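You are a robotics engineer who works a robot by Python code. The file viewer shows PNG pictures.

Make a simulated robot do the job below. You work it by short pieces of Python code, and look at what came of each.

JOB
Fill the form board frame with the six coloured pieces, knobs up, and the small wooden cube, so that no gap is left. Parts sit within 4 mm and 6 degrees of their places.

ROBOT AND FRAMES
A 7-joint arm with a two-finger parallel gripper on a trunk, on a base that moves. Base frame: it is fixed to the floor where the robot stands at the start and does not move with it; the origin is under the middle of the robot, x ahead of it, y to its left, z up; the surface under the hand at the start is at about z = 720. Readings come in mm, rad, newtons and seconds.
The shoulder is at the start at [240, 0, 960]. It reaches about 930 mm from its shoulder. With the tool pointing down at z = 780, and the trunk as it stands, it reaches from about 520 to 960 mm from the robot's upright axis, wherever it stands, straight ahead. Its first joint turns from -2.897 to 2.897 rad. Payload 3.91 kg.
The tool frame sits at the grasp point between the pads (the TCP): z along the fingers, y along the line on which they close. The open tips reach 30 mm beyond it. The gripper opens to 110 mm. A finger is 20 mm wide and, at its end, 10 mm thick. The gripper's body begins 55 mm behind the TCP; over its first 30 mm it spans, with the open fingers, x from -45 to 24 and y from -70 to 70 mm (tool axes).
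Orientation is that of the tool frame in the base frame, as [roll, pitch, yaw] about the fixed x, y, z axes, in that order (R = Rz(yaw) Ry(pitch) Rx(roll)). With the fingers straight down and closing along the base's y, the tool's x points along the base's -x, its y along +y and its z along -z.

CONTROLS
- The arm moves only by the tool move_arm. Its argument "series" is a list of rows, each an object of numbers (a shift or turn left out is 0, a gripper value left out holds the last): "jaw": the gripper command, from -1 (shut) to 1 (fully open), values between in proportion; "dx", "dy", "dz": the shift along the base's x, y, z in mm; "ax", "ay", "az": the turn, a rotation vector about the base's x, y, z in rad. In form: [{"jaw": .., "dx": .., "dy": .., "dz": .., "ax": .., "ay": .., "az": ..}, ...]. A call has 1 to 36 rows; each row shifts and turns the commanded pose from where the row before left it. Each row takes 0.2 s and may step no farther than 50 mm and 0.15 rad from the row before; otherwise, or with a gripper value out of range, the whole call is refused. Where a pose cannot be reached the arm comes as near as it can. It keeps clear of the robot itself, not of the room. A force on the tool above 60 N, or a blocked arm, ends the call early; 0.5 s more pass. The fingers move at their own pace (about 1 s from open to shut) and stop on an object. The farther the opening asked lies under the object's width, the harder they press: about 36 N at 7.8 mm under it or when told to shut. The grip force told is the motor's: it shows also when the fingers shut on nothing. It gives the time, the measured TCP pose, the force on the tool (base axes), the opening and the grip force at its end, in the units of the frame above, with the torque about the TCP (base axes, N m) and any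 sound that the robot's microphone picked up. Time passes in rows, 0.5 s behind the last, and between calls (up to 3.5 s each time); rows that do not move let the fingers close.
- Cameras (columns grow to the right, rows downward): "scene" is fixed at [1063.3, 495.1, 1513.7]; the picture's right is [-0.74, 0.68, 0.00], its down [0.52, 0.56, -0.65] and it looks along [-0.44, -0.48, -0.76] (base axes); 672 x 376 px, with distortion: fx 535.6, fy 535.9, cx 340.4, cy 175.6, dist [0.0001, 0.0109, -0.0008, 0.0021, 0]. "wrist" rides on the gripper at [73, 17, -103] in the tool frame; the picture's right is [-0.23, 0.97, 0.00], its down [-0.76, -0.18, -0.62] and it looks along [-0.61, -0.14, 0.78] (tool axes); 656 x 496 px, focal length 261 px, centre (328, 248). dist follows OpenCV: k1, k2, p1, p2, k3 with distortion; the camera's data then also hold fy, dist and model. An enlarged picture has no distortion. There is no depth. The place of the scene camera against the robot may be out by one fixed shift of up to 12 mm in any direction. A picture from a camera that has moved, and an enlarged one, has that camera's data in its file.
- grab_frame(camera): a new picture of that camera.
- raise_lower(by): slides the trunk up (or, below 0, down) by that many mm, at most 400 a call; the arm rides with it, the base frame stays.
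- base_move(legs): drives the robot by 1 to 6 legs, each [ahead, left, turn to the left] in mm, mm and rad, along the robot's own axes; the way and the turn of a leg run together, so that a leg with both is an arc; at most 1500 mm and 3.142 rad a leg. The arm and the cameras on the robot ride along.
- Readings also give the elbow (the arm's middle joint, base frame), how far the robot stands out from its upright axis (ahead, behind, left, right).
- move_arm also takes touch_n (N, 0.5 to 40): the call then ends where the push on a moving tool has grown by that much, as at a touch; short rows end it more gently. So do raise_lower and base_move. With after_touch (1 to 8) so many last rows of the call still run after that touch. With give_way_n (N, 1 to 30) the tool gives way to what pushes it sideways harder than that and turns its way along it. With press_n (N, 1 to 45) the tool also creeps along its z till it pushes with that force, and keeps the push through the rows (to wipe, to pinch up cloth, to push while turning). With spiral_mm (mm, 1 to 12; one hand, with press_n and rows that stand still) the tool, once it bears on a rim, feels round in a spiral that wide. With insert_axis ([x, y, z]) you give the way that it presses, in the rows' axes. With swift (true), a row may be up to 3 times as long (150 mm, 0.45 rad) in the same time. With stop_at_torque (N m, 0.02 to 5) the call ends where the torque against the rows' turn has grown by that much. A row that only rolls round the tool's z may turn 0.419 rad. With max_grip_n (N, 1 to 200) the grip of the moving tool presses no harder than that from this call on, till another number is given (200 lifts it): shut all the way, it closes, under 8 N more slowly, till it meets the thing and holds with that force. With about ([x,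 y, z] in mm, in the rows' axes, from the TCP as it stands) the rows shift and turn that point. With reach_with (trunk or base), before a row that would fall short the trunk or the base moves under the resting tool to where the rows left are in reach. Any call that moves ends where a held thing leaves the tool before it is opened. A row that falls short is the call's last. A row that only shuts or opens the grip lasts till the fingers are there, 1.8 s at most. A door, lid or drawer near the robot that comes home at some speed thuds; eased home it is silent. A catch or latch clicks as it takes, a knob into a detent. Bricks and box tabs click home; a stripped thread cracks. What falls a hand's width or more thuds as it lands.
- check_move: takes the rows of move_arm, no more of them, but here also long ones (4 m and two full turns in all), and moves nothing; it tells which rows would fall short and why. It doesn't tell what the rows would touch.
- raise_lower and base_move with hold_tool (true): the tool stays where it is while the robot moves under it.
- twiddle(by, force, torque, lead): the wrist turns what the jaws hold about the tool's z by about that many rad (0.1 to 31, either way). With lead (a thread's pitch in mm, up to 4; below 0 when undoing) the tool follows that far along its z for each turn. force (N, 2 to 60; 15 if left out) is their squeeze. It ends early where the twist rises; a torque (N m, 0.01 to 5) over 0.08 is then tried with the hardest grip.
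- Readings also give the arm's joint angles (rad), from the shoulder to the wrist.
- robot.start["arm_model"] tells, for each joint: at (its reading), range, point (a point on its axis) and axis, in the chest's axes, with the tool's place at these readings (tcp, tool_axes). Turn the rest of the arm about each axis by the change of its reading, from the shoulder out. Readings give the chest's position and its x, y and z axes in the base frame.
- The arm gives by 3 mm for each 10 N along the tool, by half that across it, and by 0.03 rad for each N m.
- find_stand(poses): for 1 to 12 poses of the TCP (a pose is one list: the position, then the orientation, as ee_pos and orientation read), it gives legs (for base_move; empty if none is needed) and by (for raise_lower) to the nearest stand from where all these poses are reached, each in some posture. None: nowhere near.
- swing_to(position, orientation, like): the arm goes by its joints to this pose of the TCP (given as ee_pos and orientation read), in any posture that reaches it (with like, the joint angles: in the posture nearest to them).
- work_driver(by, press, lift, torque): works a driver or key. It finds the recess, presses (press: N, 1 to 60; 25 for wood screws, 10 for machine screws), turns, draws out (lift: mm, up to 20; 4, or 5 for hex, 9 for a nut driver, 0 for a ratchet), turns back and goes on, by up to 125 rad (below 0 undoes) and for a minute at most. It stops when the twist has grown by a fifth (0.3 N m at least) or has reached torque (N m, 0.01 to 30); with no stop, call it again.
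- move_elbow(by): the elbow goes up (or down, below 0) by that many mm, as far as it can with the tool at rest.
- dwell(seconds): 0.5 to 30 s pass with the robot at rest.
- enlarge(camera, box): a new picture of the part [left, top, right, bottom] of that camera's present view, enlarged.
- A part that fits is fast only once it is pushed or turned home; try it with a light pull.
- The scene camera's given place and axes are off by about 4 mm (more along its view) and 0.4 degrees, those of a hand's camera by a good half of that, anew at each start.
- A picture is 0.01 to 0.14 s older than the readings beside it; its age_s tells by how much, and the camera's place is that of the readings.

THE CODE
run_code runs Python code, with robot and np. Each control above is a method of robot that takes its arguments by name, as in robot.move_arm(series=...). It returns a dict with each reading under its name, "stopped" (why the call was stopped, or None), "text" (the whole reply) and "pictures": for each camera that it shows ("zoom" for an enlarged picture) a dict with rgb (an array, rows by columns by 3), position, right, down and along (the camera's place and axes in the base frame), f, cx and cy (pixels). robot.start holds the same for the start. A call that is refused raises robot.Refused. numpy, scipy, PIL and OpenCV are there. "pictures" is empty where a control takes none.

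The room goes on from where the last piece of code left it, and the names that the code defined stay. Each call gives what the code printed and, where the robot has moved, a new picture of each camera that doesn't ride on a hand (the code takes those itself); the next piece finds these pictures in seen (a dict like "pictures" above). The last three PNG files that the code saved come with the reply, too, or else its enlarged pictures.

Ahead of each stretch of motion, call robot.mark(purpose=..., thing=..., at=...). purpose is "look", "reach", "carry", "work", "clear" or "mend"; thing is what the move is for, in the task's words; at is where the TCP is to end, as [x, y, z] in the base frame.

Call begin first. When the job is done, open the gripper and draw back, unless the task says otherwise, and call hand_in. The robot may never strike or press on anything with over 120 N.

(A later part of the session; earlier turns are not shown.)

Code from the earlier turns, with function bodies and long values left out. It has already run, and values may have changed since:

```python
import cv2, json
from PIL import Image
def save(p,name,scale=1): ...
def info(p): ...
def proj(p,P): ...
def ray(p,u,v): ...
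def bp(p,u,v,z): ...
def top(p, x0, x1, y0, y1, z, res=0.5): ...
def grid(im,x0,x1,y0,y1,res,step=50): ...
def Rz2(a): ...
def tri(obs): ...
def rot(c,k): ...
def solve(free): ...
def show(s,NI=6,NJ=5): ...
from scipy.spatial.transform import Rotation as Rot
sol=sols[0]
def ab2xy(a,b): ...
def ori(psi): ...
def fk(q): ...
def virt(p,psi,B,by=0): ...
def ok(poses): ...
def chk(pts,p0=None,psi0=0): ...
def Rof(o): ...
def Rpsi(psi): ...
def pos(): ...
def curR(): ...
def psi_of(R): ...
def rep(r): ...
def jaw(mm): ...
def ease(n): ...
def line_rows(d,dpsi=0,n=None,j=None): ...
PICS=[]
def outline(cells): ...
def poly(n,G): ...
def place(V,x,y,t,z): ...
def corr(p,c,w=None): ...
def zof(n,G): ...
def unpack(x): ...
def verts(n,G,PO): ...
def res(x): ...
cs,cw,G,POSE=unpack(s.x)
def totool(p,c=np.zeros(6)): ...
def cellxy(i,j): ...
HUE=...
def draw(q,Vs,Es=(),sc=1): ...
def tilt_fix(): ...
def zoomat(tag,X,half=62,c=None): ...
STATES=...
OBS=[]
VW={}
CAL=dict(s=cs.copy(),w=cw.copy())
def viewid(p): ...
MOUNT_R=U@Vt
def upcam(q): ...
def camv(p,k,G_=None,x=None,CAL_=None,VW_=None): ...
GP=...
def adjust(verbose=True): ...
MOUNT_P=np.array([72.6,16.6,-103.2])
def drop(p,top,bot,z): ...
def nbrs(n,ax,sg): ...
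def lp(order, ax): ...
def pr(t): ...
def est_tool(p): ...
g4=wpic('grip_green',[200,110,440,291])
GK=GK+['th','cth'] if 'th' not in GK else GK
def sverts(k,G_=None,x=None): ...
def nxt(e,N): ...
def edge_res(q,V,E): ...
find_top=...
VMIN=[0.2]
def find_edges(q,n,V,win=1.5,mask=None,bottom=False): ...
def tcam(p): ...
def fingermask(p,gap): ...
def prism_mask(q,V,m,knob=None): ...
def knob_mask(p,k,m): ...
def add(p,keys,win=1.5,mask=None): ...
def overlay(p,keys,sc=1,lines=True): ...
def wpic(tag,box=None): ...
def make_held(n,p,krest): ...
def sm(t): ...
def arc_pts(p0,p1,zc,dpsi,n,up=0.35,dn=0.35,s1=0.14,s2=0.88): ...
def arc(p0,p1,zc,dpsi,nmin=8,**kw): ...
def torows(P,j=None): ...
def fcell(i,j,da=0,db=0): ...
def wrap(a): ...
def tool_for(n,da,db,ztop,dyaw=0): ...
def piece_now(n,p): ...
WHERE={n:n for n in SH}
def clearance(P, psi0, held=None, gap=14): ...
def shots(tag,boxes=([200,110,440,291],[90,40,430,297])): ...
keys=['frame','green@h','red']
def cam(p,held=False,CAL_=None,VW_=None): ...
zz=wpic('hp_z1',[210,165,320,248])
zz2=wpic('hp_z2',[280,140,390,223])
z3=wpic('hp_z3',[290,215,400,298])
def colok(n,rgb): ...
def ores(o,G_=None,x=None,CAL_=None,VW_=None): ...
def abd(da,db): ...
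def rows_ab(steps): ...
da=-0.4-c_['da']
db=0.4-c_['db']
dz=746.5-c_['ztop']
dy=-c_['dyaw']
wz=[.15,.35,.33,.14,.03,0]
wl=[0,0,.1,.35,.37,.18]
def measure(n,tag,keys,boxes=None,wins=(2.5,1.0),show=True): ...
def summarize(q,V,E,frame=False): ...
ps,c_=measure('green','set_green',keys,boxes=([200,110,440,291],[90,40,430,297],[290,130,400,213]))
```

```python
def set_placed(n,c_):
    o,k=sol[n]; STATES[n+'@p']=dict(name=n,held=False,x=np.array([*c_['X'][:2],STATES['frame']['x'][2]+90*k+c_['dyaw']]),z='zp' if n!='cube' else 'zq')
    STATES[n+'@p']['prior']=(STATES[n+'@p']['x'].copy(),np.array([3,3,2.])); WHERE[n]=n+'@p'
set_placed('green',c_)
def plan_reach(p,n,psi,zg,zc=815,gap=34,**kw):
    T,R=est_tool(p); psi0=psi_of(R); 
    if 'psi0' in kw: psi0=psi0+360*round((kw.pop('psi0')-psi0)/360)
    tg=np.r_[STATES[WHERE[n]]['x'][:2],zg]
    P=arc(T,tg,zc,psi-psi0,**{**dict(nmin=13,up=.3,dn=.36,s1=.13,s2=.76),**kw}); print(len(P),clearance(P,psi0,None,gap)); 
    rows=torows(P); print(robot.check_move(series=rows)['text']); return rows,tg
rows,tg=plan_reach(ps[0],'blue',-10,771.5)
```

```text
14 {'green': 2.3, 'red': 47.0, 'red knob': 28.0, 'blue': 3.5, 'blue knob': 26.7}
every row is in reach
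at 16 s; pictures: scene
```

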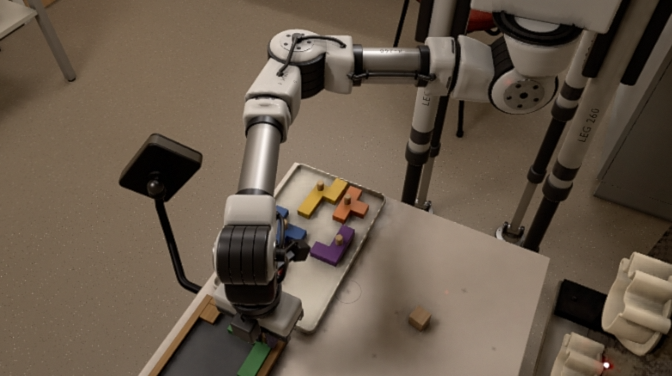

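```python
def release(n,gap=34):
    robot.mark(purpose='clear',thing=n+(' piece' if n!='cube' else ''),at=[float(v) for v in pos()])
    return rep(robot.move_arm(series=[dict(jaw=jaw(gap))]))
robot.mark(purpose='reach',thing='blue piece',at=[float(v) for v in tg])
r=rep(robot.move_arm(series=[dict(jaw=jaw(34))]+rows))
keys=['blue','red','purple','yellow','orange']
ps,_=measure(None,'at_blue',keys,boxes=([200,110,440,291],[120,0,520,302]),wins=(3.5,1.0))
T,R=est_tool(ps[0]); print('tool',T.round(2),'target',tg.round(2),'blue',STATES['blue']['x'].round(2))
Image.fromarray(overlay(ps[1],keys,2)).save('a.png')
```

```text
t 20.0 pos [766.2, 23.8, 770.3] psi -9.77 tilt [-0.19  0.09] F [-0.5, -0.7, 0.9] T [0.01, -0.03, -0.05] gap 34.5 grip 0.1 elbow [465.8, -175.0, 978.8] q [1.913, 1.623, -1.553, 2.112, -1.518, 1.56, -2.288] stopped None
   ["joints allow a turn about the tool's z of: [5.236, -0.698]"]
view [-0.22 -0.27 -0.54 -0.03  0.01  0.02] cw [-0.67  1.04  1.14 -0.06 -0.06 -0.02] frame [954.93  71.41  21.21] {'pitch': 25.56, 'inset': 0.33, 'cinset': 0.41, 'finset': -0.51, 'zt': 738.21, 'zf': 740.21, 'zc': 744.69, 'zp': 745.1, 'fb': -0.46, 'ffb': -0.1, 'th': 13.85, 'cth': 25.2}
tool [766.45  21.6  771.37] target [766.63  21.66 771.5 ] blue [767.66  21.55  21.26]
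at 20 s; pictures: scene, a.png
```

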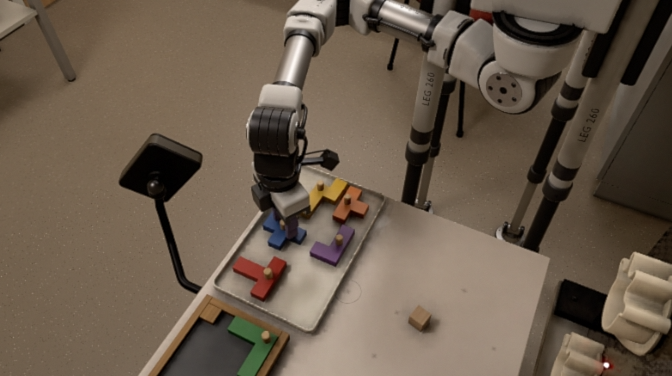

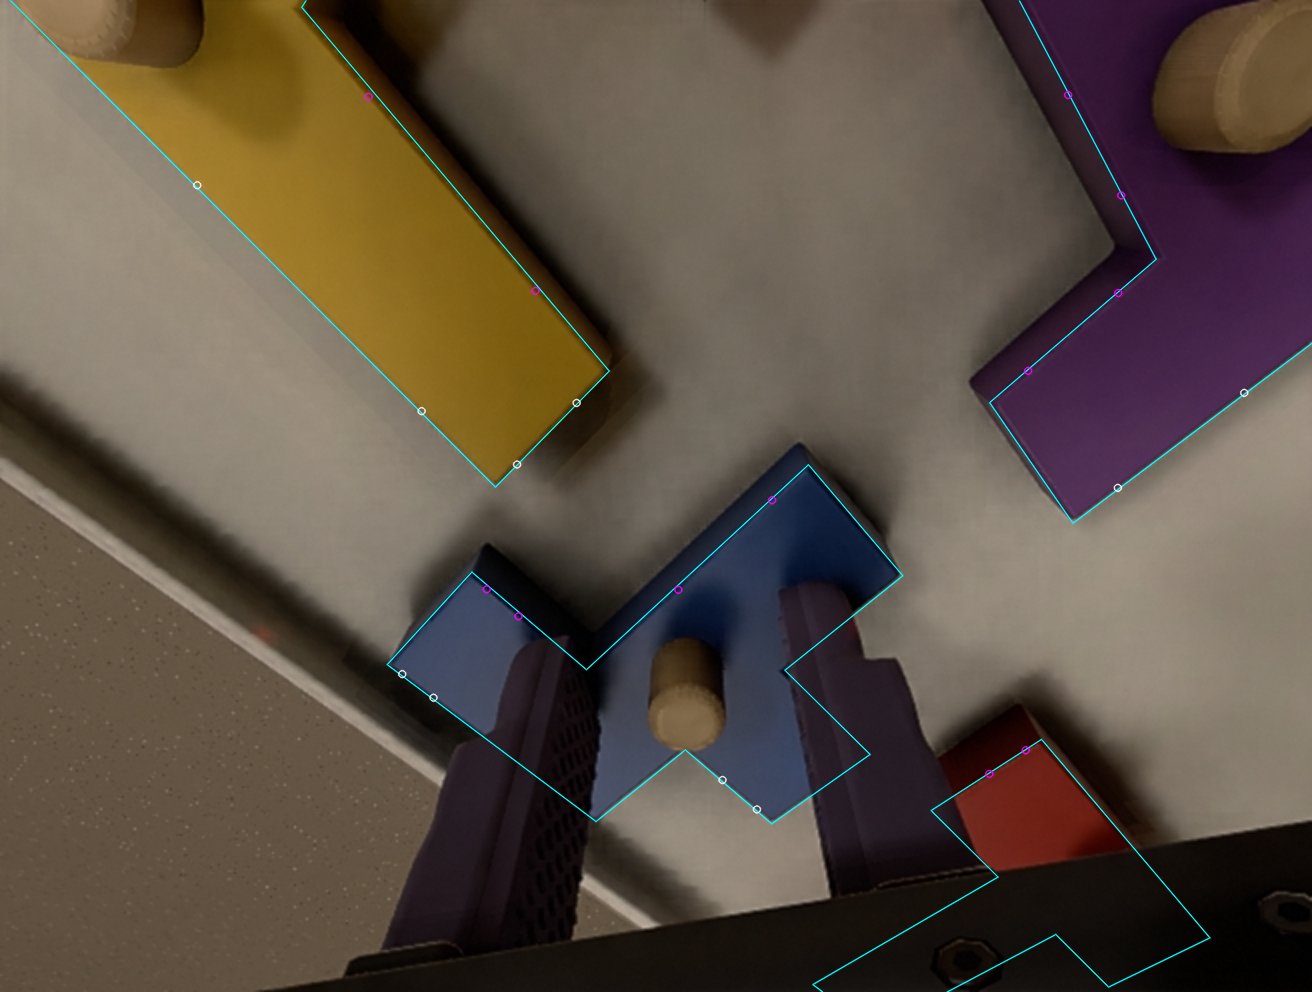

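```python
def find_edges(q,n,V,win=1.5,mask=None,bottom=False):
    N=len(V)//2; VMIN[0]=0.12; E=find_top(q,n,V[:N],win=win,mask=mask,step=1.5,margin=1.3)
    if n=='cube': E=E[E[:,4]<0]
    if bottom and n!='frame':
        VMIN[0]=0.06; B=find_top(q,n,V[N:],win=win,mask=mask,step=1.5); B=B[B[:,4]>0.2]; B[:,0]+=N; B[:,4]*=-1
        tp=proj(q,V[:N]).astype(np.float32); B=B[[cv2.pointPolygonTest(tp,(float(u),float(v)),True)<-4 for u,v in B[:,1:3]]] if len(B) else B
        E=np.r_[E,B]
    return E
def scene_frame(keys):
    p=robot.enlarge(camera='scene',box=[170,292,300,365])['pictures']['zoom']
    for win in(2,1): add(p,keys,win)
    return p
def grip(n,others,boxes=([230,130,430,281],[120,0,520,302])):
    r=rep(robot.move_arm(series=[dict(jaw=-1),dict()]))
    STATES[n+'@g']=dict(name=n,held=False,x=STATES[n]['x'].copy(),z=STATES[n]['z'])
    ps,_=measure(None,'grip_'+n,[n+'@g']+others,boxes=boxes,wins=(2.5,1.0))
    print(STATES[n]['x'].round(2),STATES[n+'@g']['x'].round(2),STATES[n+'@g']['sd'].round(2)); make_held(n,ps[0],n+'@g'); STATES[n+'@h']['prior'][1][:]=[.4,.4,.6,.25,.25,.25]
    return ps
sf=scene_frame(['frame','green@p']); 
ps=grip('blue',['red','purple','yellow'])
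Image.fromarray(overlay(sf,['frame','green@p'],2)).save('b.png')
def rel(n):
    o,k=sol[n]; f=STATES['frame']['x']; x=STATES[n+'@p']['x']; return np.r_[Rz2(-np.radians(f[2]))@(x[:2]-fcell(*o)),wrap(x[2]-f[2]-90*k)].round(2)
print(rel('green'))
```

```text
t 21.2 pos [765.0, 23.8, 773.2] psi -9.77 tilt [-0.19  0.09] F [-0.8, 0.1, -0.3] T [-0.02, 0.01, 0.03] gap 11.2 grip 35.8 elbow [461.8, -176.0, 979.4] q [1.913, 1.625, -1.552, 2.112, -1.517, 1.56, -2.288] stopped None
   ['mean force: [-0.13, 0.01, 0.11]', "joints allow a turn about the tool's z of: [5.236, -0.698]"]
view [ 0.58  0.07 -0.21 -0.02 -0.04 -0.06] cw [-0.1   0.94  0.86 -0.07 -0.08  0.  ] frame [954.53  71.86  21.18] {'pitch': 25.55, 'inset': 0.33, 'cinset': 0.41, 'finset': -0.52, 'zt': 738.48, 'zf': 740.46, 'zc': 744.94, 'zp': 744.7, 'fb': -0.44, 'ffb': -0.09, 'th': 13.87, 'cth': 25.19}
[767.26  22.1   21.23] [767.3   22.15  20.89] [0.94 0.94 0.41]
held [  1.09   0.24  30.71 -34.29   0.26   0.07] tool [766.17  22.26 772.77] -9.82
[-0.67  0.45  0.07]
at 21 s; pictures: scene, a.png, b.png
```

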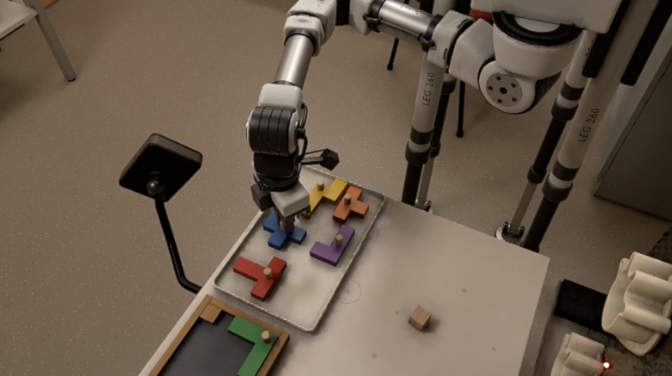

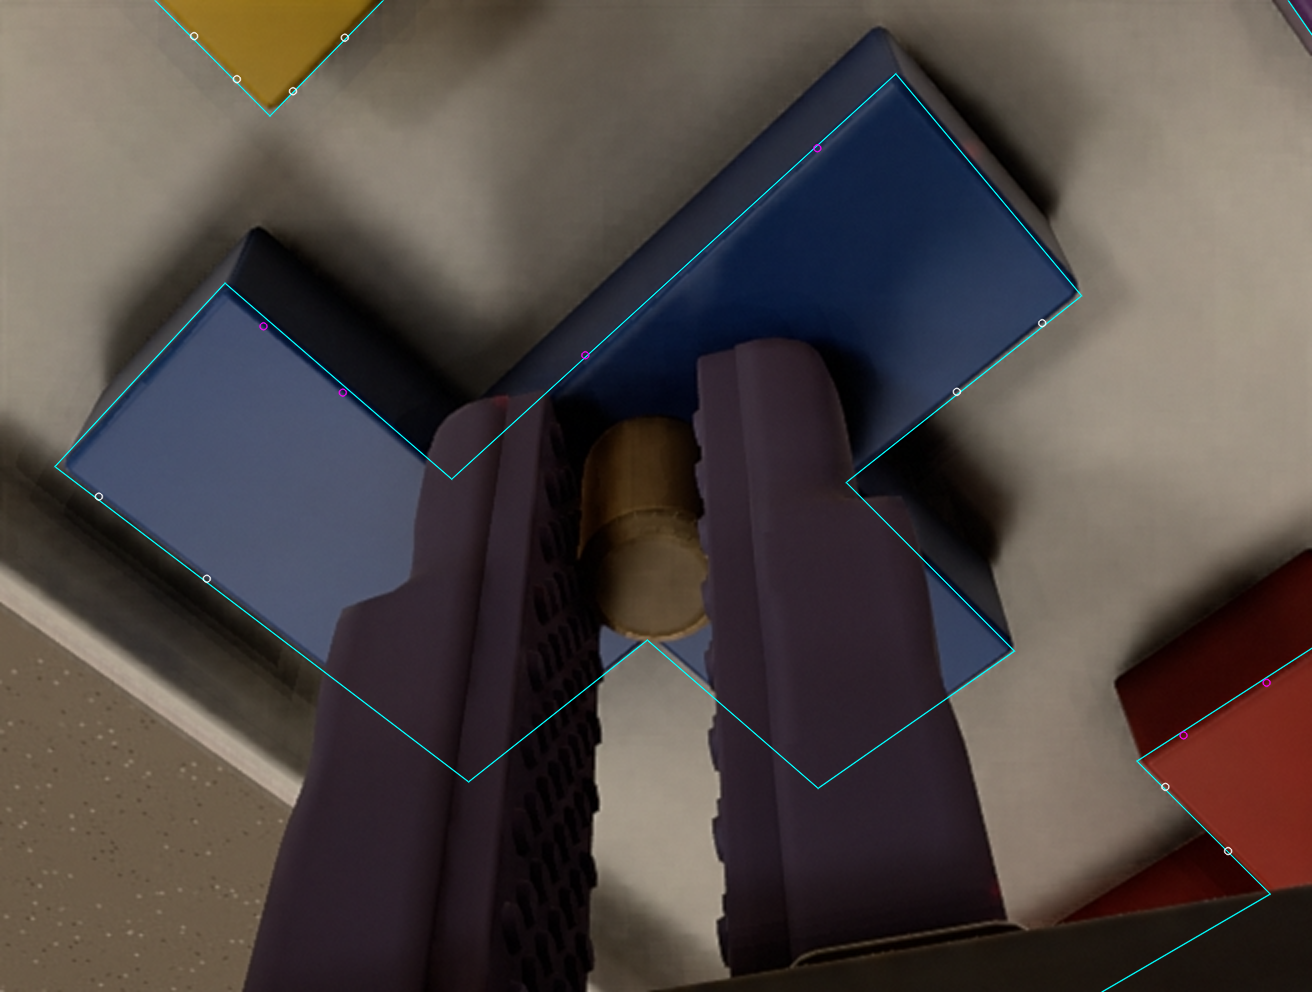

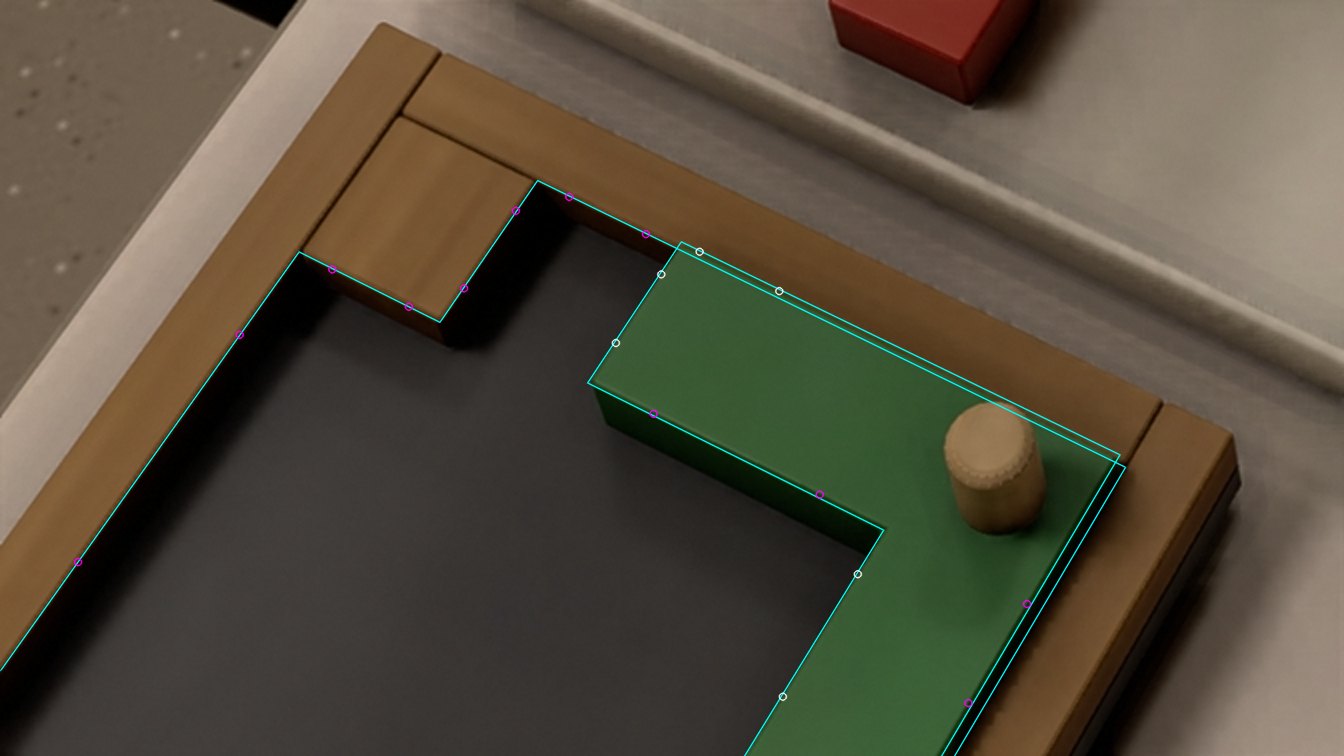

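```python
pa=[p for p in PICS if p['tag']=='at_blue'][1]; pb=ps[1]
print(est_tool(pa)[0].round(2),est_tool(pb)[0].round(2))
ga=cv2.cvtColor(pa['rgb'],cv2.COLOR_RGB2GRAY).astype(np.float32); gb=cv2.cvtColor(pb['rgb'],cv2.COLOR_RGB2GRAY).astype(np.float32)
for (y,x) in [(200,215),(160,470),(90,540),(0,10),(330,480)]:
    print(cv2.phaseCorrelate(ga[y:y+80,x:x+80],gb[y:y+80,x:x+80],cv2.createHanningWindow((80,80),cv2.CV_32F)))
T,R=est_tool(ps[0]); psi0=psi_of(R)
tg,psi=tool_for('blue',2.5,-0.1,G['zp']+4+G['th']); dpsi=wrap(psi-psi0); dpsi=dpsi-360 if dpsi>0 else dpsi; print(tg,psi,dpsi)
P=arc(T,tg,822,dpsi,up=.2,dn=.22,s1=.09,s2=.95); print(len(P),clearance(P,psi0,'blue')); rows=torows(P); print(robot.check_move(series=rows)['text'])
```

```text
[766.06  22.14 771.61] [766.17  22.26 772.77]
((0.2779097279916485, -1.3766383414527752), 0.8733096480369568)
((-1.0793347956008503, -0.9918864042182847), 1.0273771956562996)
((-1.5205685499069688, -0.8177860862090967), 0.962836217880249)
((1.5131130864480795, -0.32222298112768044), 0.8126976953446865)
((-0.7894105369472797, -1.6244740222049714), 0.7460578465461731)
[972.60483105 105.7800499  796.86578081] 170.47816003646975 -179.70393695834946
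37 {'red': 35.4, 'red knob': 16.4, 'green': 4.0}
every row is in reach
at 21 s; pictures: scene
```

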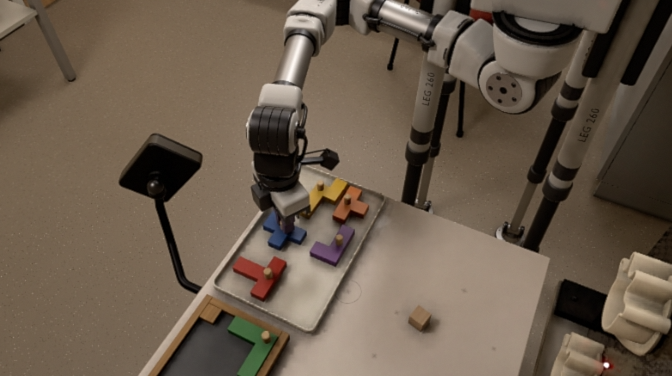

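```python
def arc_pts(p0,p1,zc,dpsi,n,up=0.35,dn=0.35,s1=0.14,s2=0.88,ramp=.3):
    s=np.linspace(0,1,n+1); u=np.clip((s-s1)/(s2-s1),0,1)
    tt=np.linspace(0,1,201); v=np.minimum(sm(tt/ramp),sm((1-tt)/ramp)); cum=np.r_[0,np.cumsum((v[1:]+v[:-1])/2)]; w=np.interp(u,tt,cum/cum[-1])
    z=p0[2]+(zc-p0[2])*sm(s/up)+(p1[2]-zc)*sm((s-(1-dn))/dn)
    return np.c_[p0[0]+(p1[0]-p0[0])*w,p0[1]+(p1[1]-p0[1])*w,z,dpsi*w]
P=arc(T,tg,820,dpsi,up=.2,dn=.22,s1=.09,s2=.95,ramp=.16); print(len(P),clearance(P,psi0,'blue')); rows=torows(P)
robot.mark(purpose='carry',thing='blue piece',at=[float(tg[0]),float(tg[1]),779.])
r=rep(robot.move_arm(series=rows+[dict()]*3))
keys=['frame','blue@h','green@p','red']
ps,c_=measure('blue','hov_blue',keys,boxes=([230,130,430,281],[130,20,530,322],[330,130,530,281],[130,150,330,301]),wins=(4,2,1.0))
print(rel('green')); Image.fromarray(overlay(ps[1],keys,2)).save('b.png')
```

```text
31 {'red': 33.4, 'red knob': 14.4, 'green': 4.0}
t 27.9 pos [971.2, 106.6, 795.9] psi 170.37 tilt [-0.12 -0.15] F [0.2, -0.1, -0.3] T [-0.02, -0.01, 0.01] gap 11.2 grip 36.1 elbow [649.9, -53.4, 1033.5] q [1.285, 1.785, -1.724, 1.391, -1.333, 1.459, 0.726] stopped None
   ['mean force: [0.02, -0.06, -0.39]', "joints allow a turn about the tool's z of: [2.443, -3.665]"]
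{'da': -0.22, 'db': 1.65, 'ztop': 761.7, 'dyaw': 0.07, 'tilt': [0.13, -0.1], 'T': [970.26, 106.56, 795.54], 'X': [969.52, 106.07, 761.7]} held [ 7.100e-01  7.100e-01  3.082e+01 -3.384e+01  3.000e-02 -3.000e-02]
view [-0.15  0.04 -0.62  0.   -0.02  0.  ] cw [-0.41  1.45  1.37 -0.07 -0.08 -0.02] frame [955.71  71.48  21.21] {'pitch': 25.6, 'inset': 0.33, 'cinset': 0.42, 'finset': -0.49, 'zt': 738.06, 'zf': 739.98, 'zc': 744.52, 'zp': 745.0, 'fb': -0.38, 'ffb': -0.02, 'th': 14.12, 'cth': 25.26}
[-0.44  0.7   0.02]
at 28 s; pictures: scene, a.png, b.png
```

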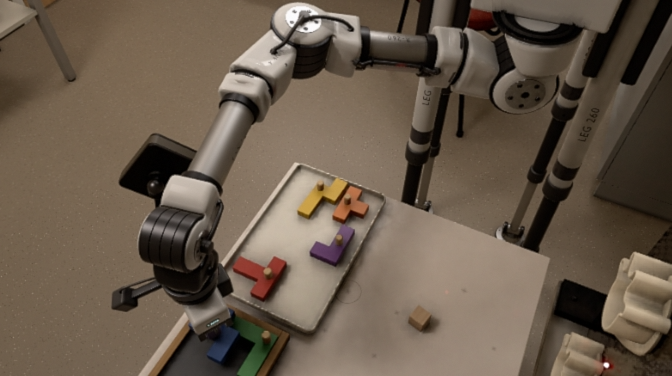

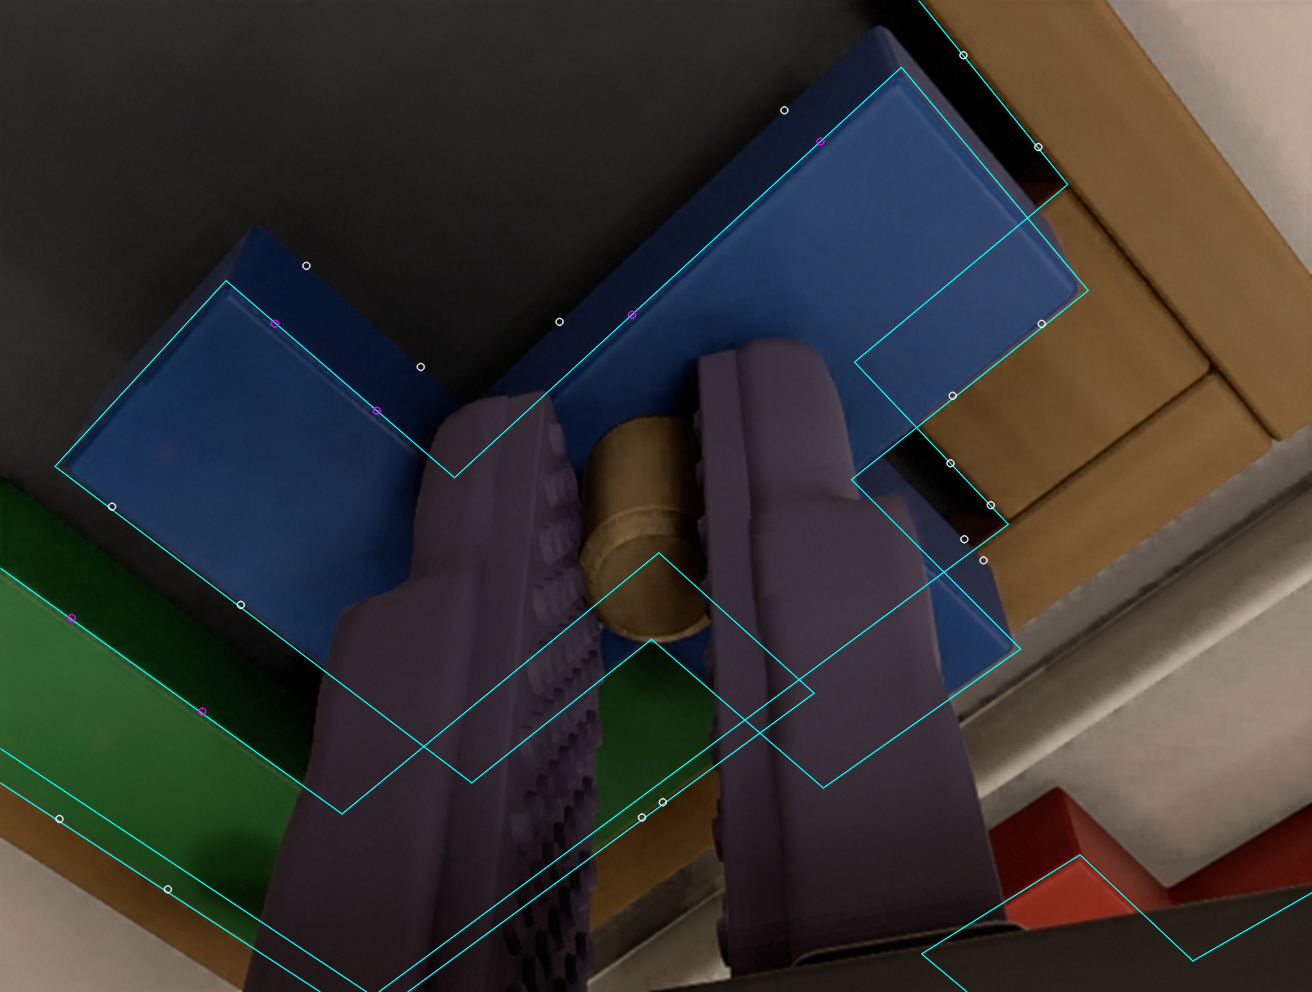

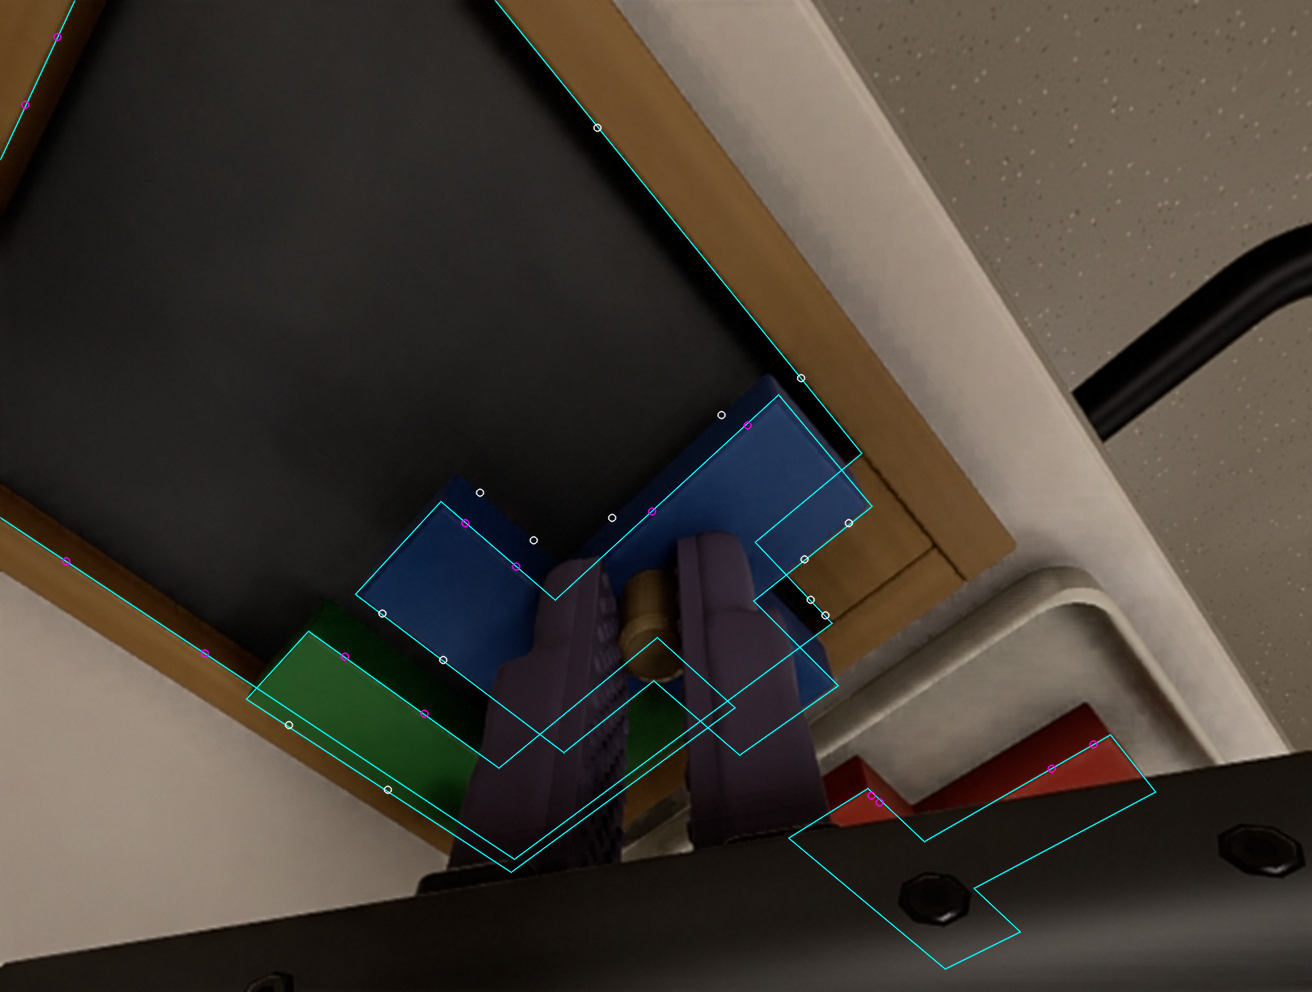

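```python
def step_to(c_,da,db,ztop,wl,wz,still=2,touch=3,dyaw=0):
    A,B,Zd,Y=da-c_['da'],db-c_['db'],ztop-c_['ztop'],dyaw-c_['dyaw']
    if abs(Y)<0.12: Y=0
    print('step',np.round([A,B,Zd,Y],2))
    kw={} if touch is None else dict(touch_n=touch)
    return rep(robot.move_arm(series=rows_ab([(A*l,B*l,Zd*z,Y*l) for l,z in zip(wl,wz)])+[dict()]*still,**kw))
r=step_to(c_,1.6,0.15,G['zf']+1.3+G['th'],[.6,.4,0,0,0],[0,.1,.3,.35,.25])
BX=([230,130,430,281],[130,20,530,322],[330,130,530,281],[130,150,330,301])
ps,c_=measure('blue','blue2',keys,boxes=BX); print(rel('green'))
```

```text
step [ 1.82 -1.5  -6.3   0.  ]
t 29.5 pos [971.7, 106.7, 788.2] psi 170.37 tilt [-0.12 -0.15] F [1.0, -0.6, -0.4] T [0.0, 0.01, -0.01] gap 11.2 grip 35.7 elbow [649.3, -51.8, 1025.4] q [1.279, 1.775, -1.733, 1.382, -1.34, 1.452, 0.723] stopped None
   ['mean force: [-0.09, -0.13, -0.48]', "joints allow a turn about the tool's z of: [2.443, -3.665]"]
{'da': 1.91, 'db': 0.88, 'ztop': 755.25, 'dyaw': 0.13, 'tilt': [0.11, 0.02], 'T': [972.79, 106.56, 789.01], 'X': [972.09, 105.98, 755.25]} held [ 6.700e-01  7.400e-01  3.082e+01 -3.376e+01 -1.000e-02 -1.600e-01]
view [-0.41  0.36 -0.41  0.04  0.02 -0.06] cw [-0.53  1.65  1.51 -0.06 -0.09 -0.03] frame [956.03  71.32  21.22] {'pitch': 25.61, 'inset': 0.33, 'cinset': 0.42, 'finset': -0.46, 'zt': 738.04, 'zf': 739.92, 'zc': 744.49, 'zp': 744.98, 'fb': -0.34, 'ffb': 0.04, 'th': 14.14, 'cth': 25.27}
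[-0.49  0.68  0.05]
at 30 s; pictures: scene, a.png
```

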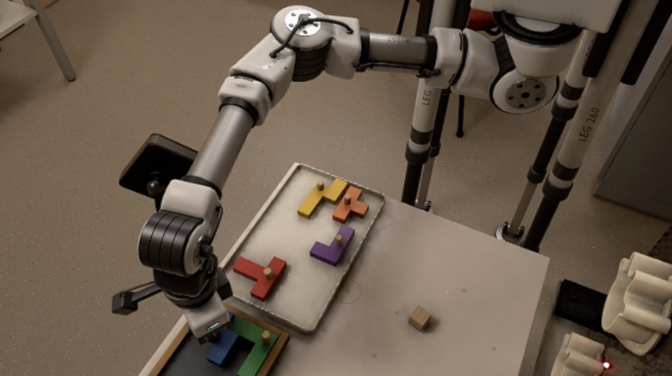

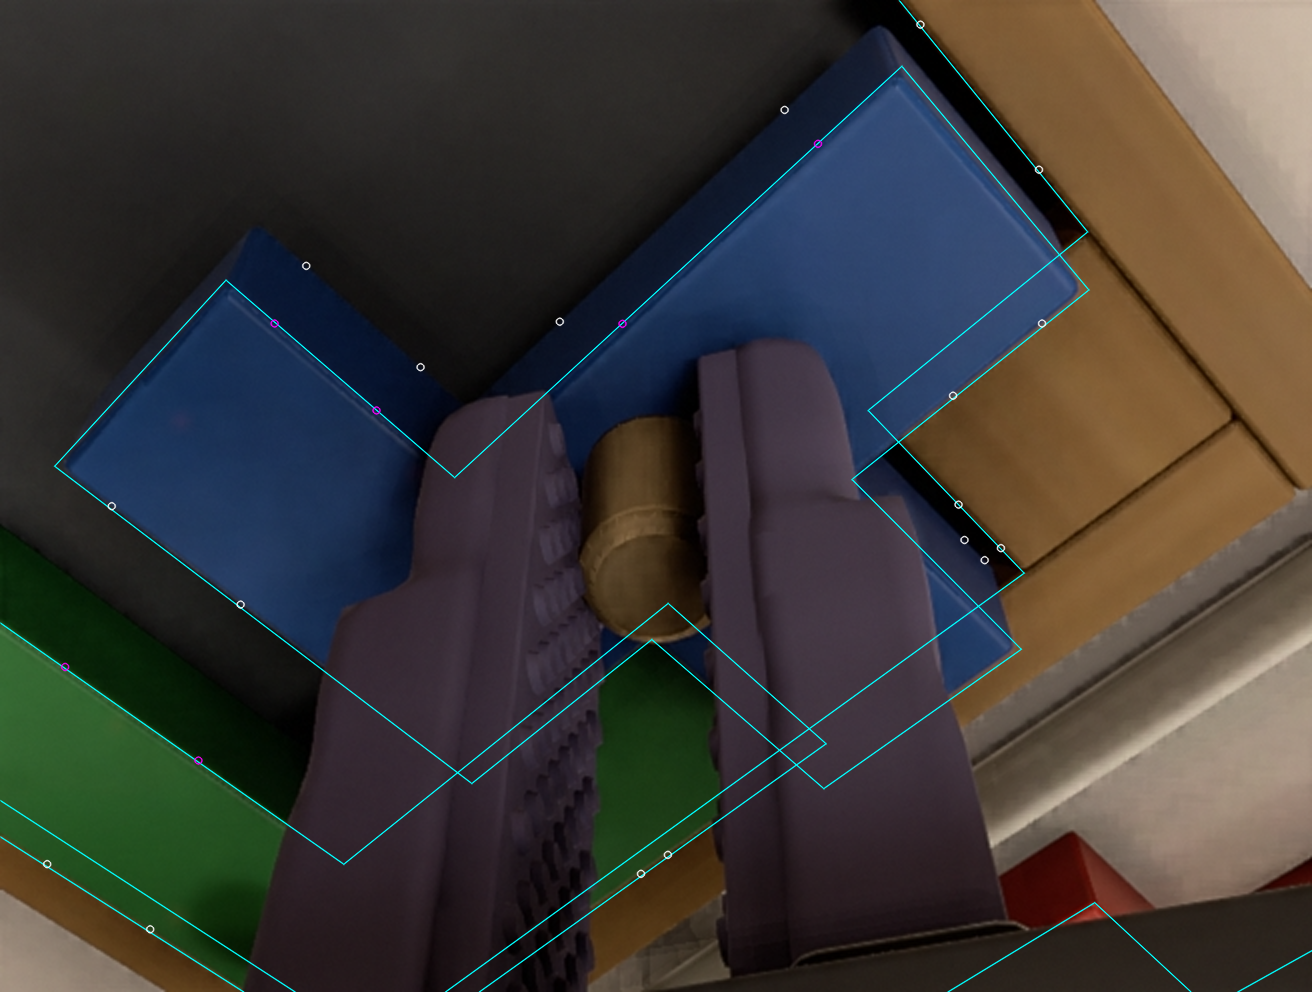

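```python
r=step_to(c_,-0.9,0.2,G['zp']+0.8,[0,0,.1,.3,.35,.25],[.2,.3,.3,.2,0,0])
ps,c_=measure('blue','blue3',keys,boxes=BX); print(rel('green'))
```

```text
step [-2.81 -0.68 -9.46 -0.13]
t 31.3 pos [972.1, 103.3, 780.7] psi 170.32 tilt [-0.12 -0.15] F [-0.3, 0.8, -0.8] T [-0.01, 0.03, 0.01] gap 11.2 grip 36.1 elbow [649.9, -57.4, 1023.8] q [1.285, 1.765, -1.74, 1.389, -1.349, 1.44, 0.723] stopped None
   ['mean force: [-0.38, 0.37, -0.14]', "joints allow a turn about the tool's z of: [2.269, -3.665]"]
{'da': -0.05, 'db': -0.98, 'ztop': 746.91, 'dyaw': 0.03, 'tilt': [0.18, 0.01], 'T': [971.63, 104.34, 780.65], 'X': [970.98, 103.78, 746.91]} held [ 6.500e-01  7.500e-01  3.082e+01 -3.373e+01 -1.000e-02 -2.000e-01]
view [-0.21 -0.72  0.43 -0.04  0.    0.04] cw [-0.36  1.69  1.51 -0.06 -0.08 -0.04] frame [956.08  71.56  21.24] {'pitch': 25.61, 'inset': 0.33, 'cinset': 0.42, 'finset': -0.44, 'zt': 738.01, 'zf': 739.85, 'zc': 744.45, 'zp': 744.97, 'fb': -0.32, 'ffb': 0.07, 'th': 14.12, 'cth': 25.27}
[-0.48  0.68  0.05]
at 31 s; pictures: scene, a.png
```

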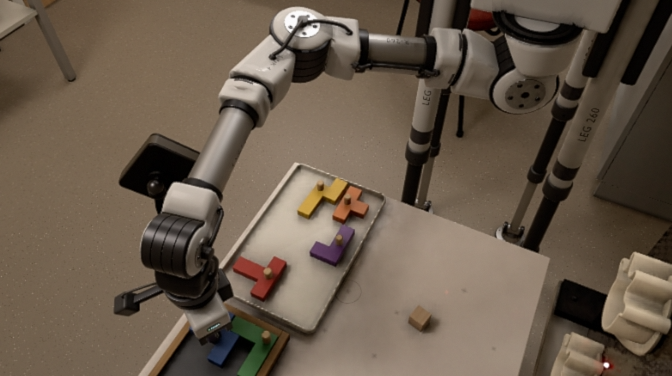

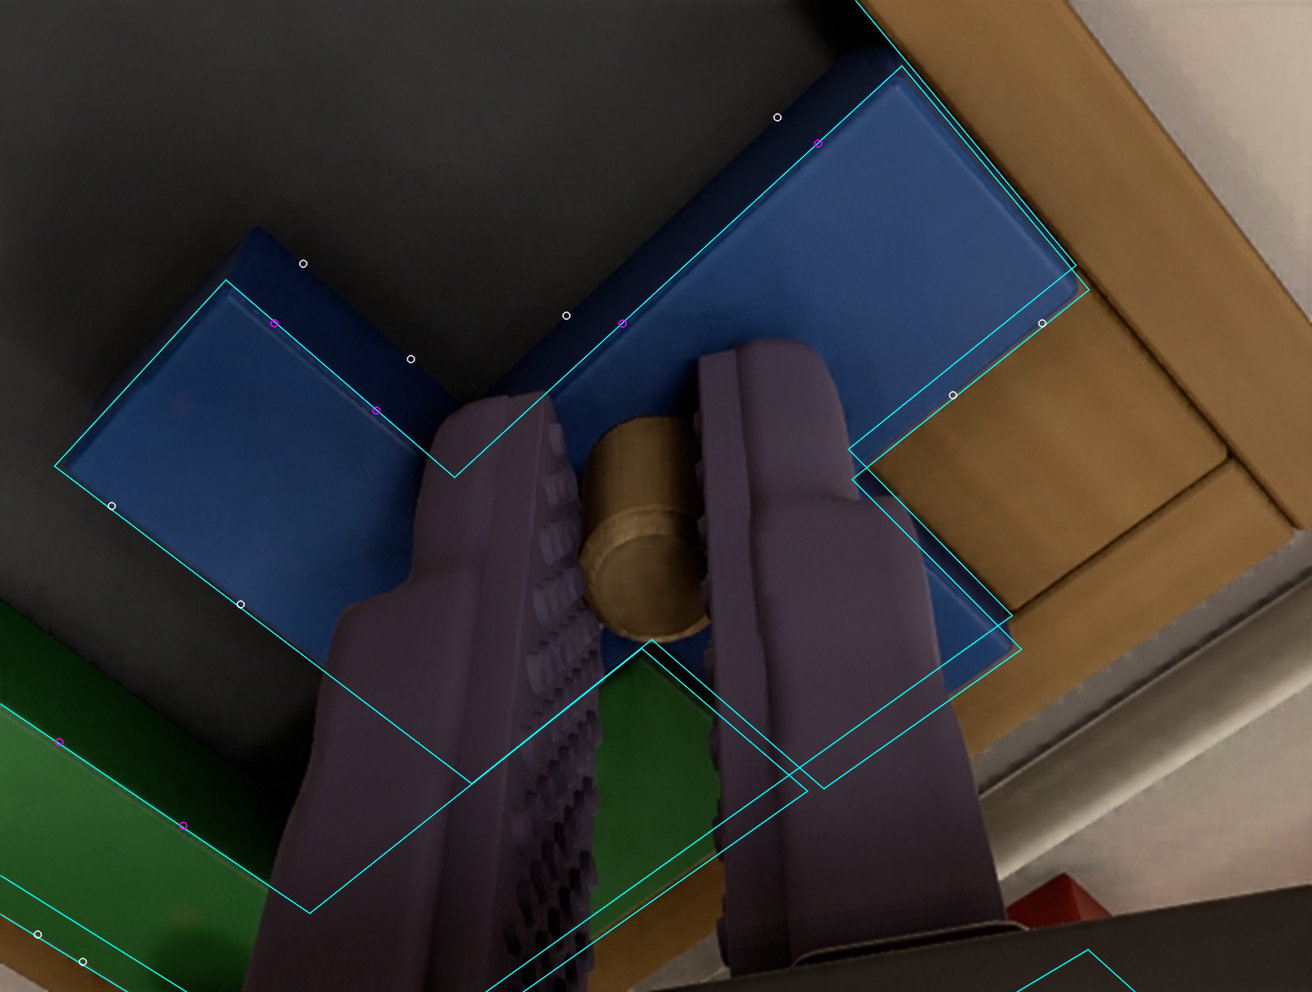

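```python
r=rep(robot.move_arm(series=rows_ab([(-0.6,0.15,-0.5),(-0.2,0,-0.8),(0,0,-0.8),(0,0,-0.7),(0,0,-0.6)])+[dict()]*2,touch_n=3))
ps,c_=measure('blue','blue4',keys,boxes=BX); print(rel('green'))
```

```text
t 32.4 pos [972.0, 104.1, 781.1] psi 170.37 tilt [-0.14 -0.27] F [0.9, 0.6, -1.3] T [0.01, -0.01, 0.02] gap 11.2 grip 36.4 elbow [649.9, -57.4, 1023.8] q [1.285, 1.765, -1.742, 1.389, -1.349, 1.438, 0.724] stopped stopped in row 3: the force on the tool changed by as much as was asked; the commanded pose now lies on the row's line, as far along as the tool got
   ["joints allow a turn about the tool's z of: [2.443, -3.665]", "stopped in row 3: the force on the tool changed by as much as was asked; the commanded pose now lies on the row's line, as far along as the tool got"]
{'da': -0.04, 'db': -0.85, 'ztop': 746.42, 'dyaw': 0.08, 'tilt': [0.04, -0.01], 'T': [971.5, 104.58, 780.14], 'X': [970.89, 103.93, 746.42]} held [ 6.300e-01  7.600e-01  3.082e+01 -3.372e+01 -2.000e-02 -2.300e-01]
view [ 0.26 -0.21  0.25 -0.   -0.03 -0.01] cw [-0.34  1.66  1.47 -0.05 -0.08 -0.04] frame [956.03  71.58  21.24] {'pitch': 25.61, 'inset': 0.33, 'cinset': 0.41, 'finset': -0.43, 'zt': 737.99, 'zf': 739.8, 'zc': 744.43, 'zp': 744.96, 'fb': -0.29, 'ffb': 0.09, 'th': 14.11, 'cth': 25.27}
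[-0.48  0.68  0.06]
at 32 s; pictures: scene, a.png
```

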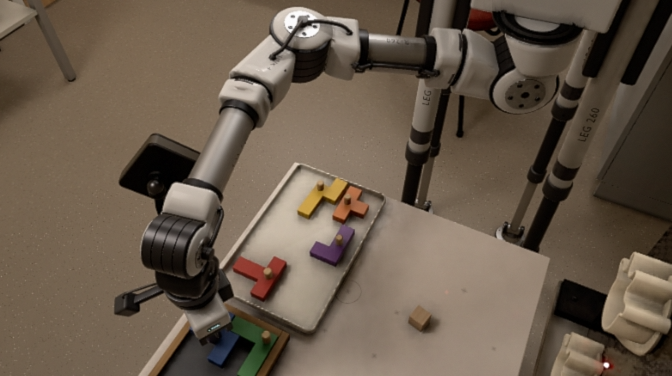

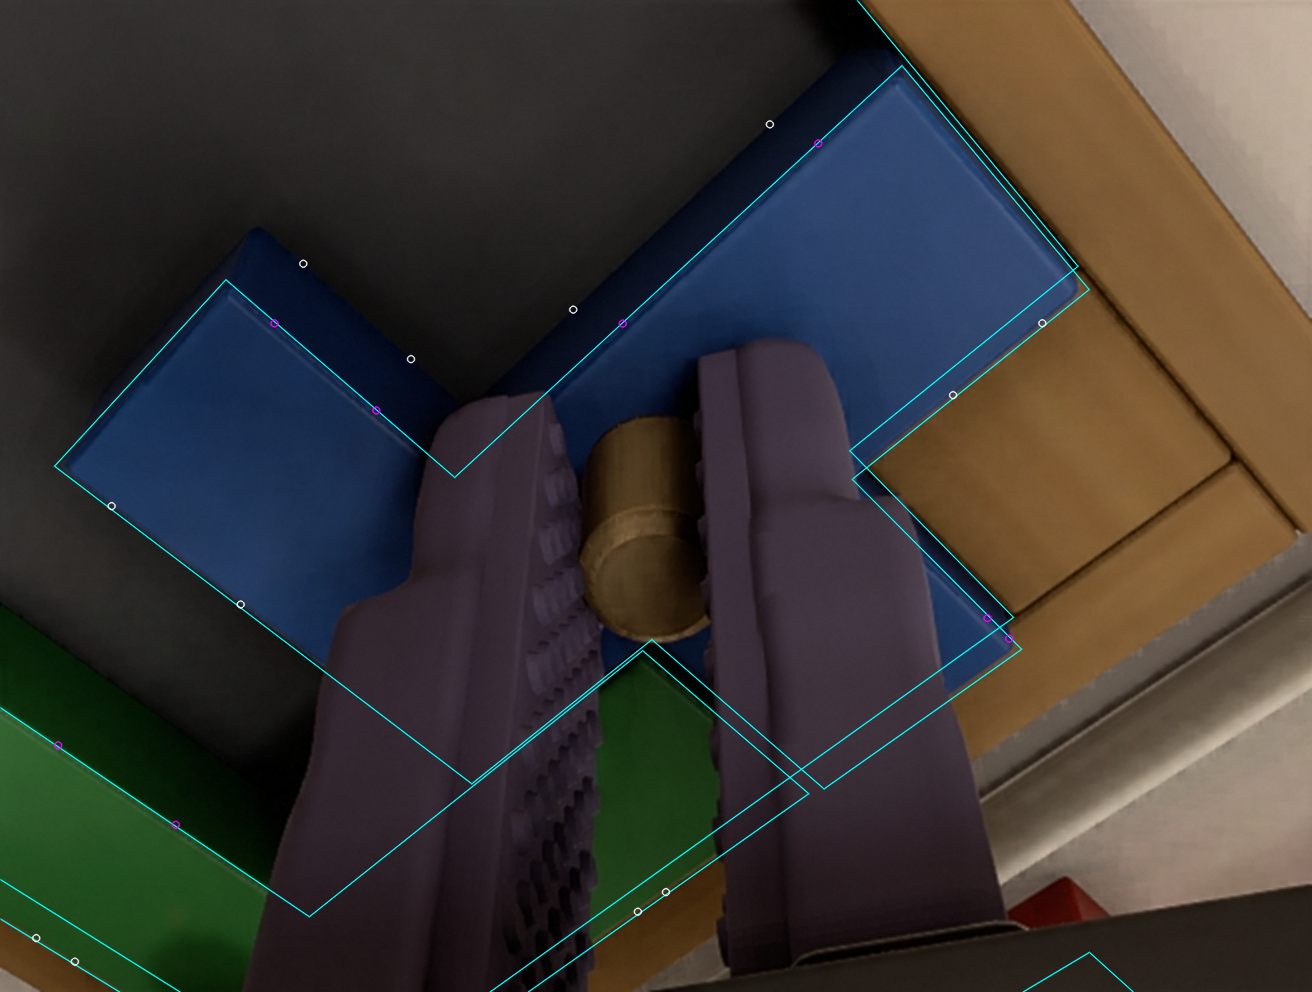

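```python
set_placed('blue',c_)
rows,tg=plan_reach(ps[0],'purple',-189.6,771.0,psi0=-190,nmin=14)
```

```text
15 {'blue': 5.2, 'green': 35.3, 'red': 47.0, 'red knob': 28.0, 'purple': 3.0}
every row is in reach
at 32 s; pictures: scene
```

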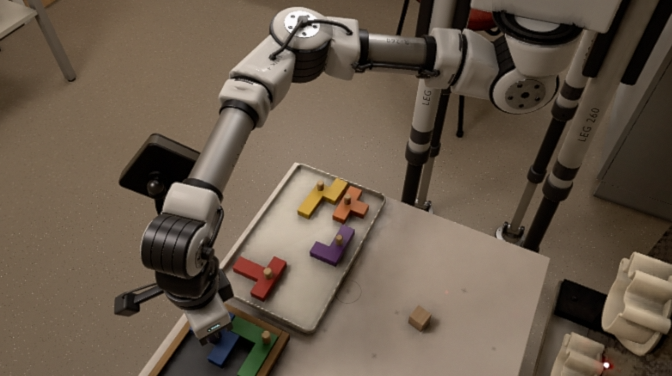

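```python
MOUNT_P0=MOUNT_P.copy(); MOUNT_R0=MOUNT_R.copy()
def remount():
    global MOUNT_P,MOUNT_R
    OBS[:]=[o for o in OBS if not STATES[o['k']]['held']]
    MOUNT_P=MOUNT_P0+MOUNT_R0@CAL['w'][:3]; MOUNT_R=MOUNT_R0@Rot.from_rotvec(np.radians(CAL['w'][3:])).as_matrix(); print(MOUNT_P.round(2))
GP['th']=(14.0,0.15)
remount()
rows,tg=plan_reach(ps[0],'purple',-189.6,771.0,psi0=-190,nmin=14)
robot.mark(purpose='reach',thing='purple piece',at=[float(v) for v in tg])
r=rep(robot.move_arm(series=[dict(jaw=jaw(34))]+rows))
keys=['purple','blue_','red','orange','yellow']; keys.remove('blue_')
ps,_=measure(None,'at_purple',keys,boxes=([230,130,430,281],[120,0,520,302]),wins=(3.5,1.0))
T,R=est_tool(ps[0]); print('tool',T.round(2),'target',tg.round(2),'purple',STATES['purple']['x'].round(2))
sf=scene_frame(['frame','green@p','blue@p']); adjust(False); print(rel('green'),rel('blue'))
Image.fromarray(overlay(ps[1],keys,2)).save('a.png'); Image.fromarray(overlay(sf,['frame','green@p','blue@p'],2)).save('b.png')
```

```text
[  70.52   15.76 -103.09]
15 {'blue': 5.2, 'green': 35.3, 'red': 47.0, 'red knob': 28.0, 'purple': 3.0}
every row is in reach
t 36.3 pos [717.8, 112.0, 769.2] psi 169.97 tilt [ 0.18 -0.15] F [-0.1, 1.0, 0.9] T [0.02, 0.01, 0.01] gap 34.4 grip 0.1 elbow [485.5, -159.0, 1046.7] q [1.838, 1.817, -1.63, 2.344, -1.433, 1.353, 1.141] stopped None
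   ["joints allow a turn about the tool's z of: [1.745, -4.014]"]
view [ 0.77 -0.3  -0.34 -0.05 -0.06  0.04] cw [-0.28  1.62  1.51 -0.05 -0.08 -0.01] frame [955.78  71.59  21.2 ] {'pitch': 25.59, 'inset': 0.33, 'cinset': 0.41, 'finset': -0.43, 'zt': 738.09, 'zf': 739.89, 'zc': 744.58, 'zp': 745.06, 'fb': -0.41, 'ffb': 0.11, 'th': 14.0, 'cth': 25.24}
tool [717.89 110.67 769.89] target [718.77 110.55 771.  ] purple [718.74 110.69  21.18]
[-0.29  0.68 -0.01] [-0.65 -0.44  0.1 ]
at 36 s; pictures: scene, a.png, b.png
```

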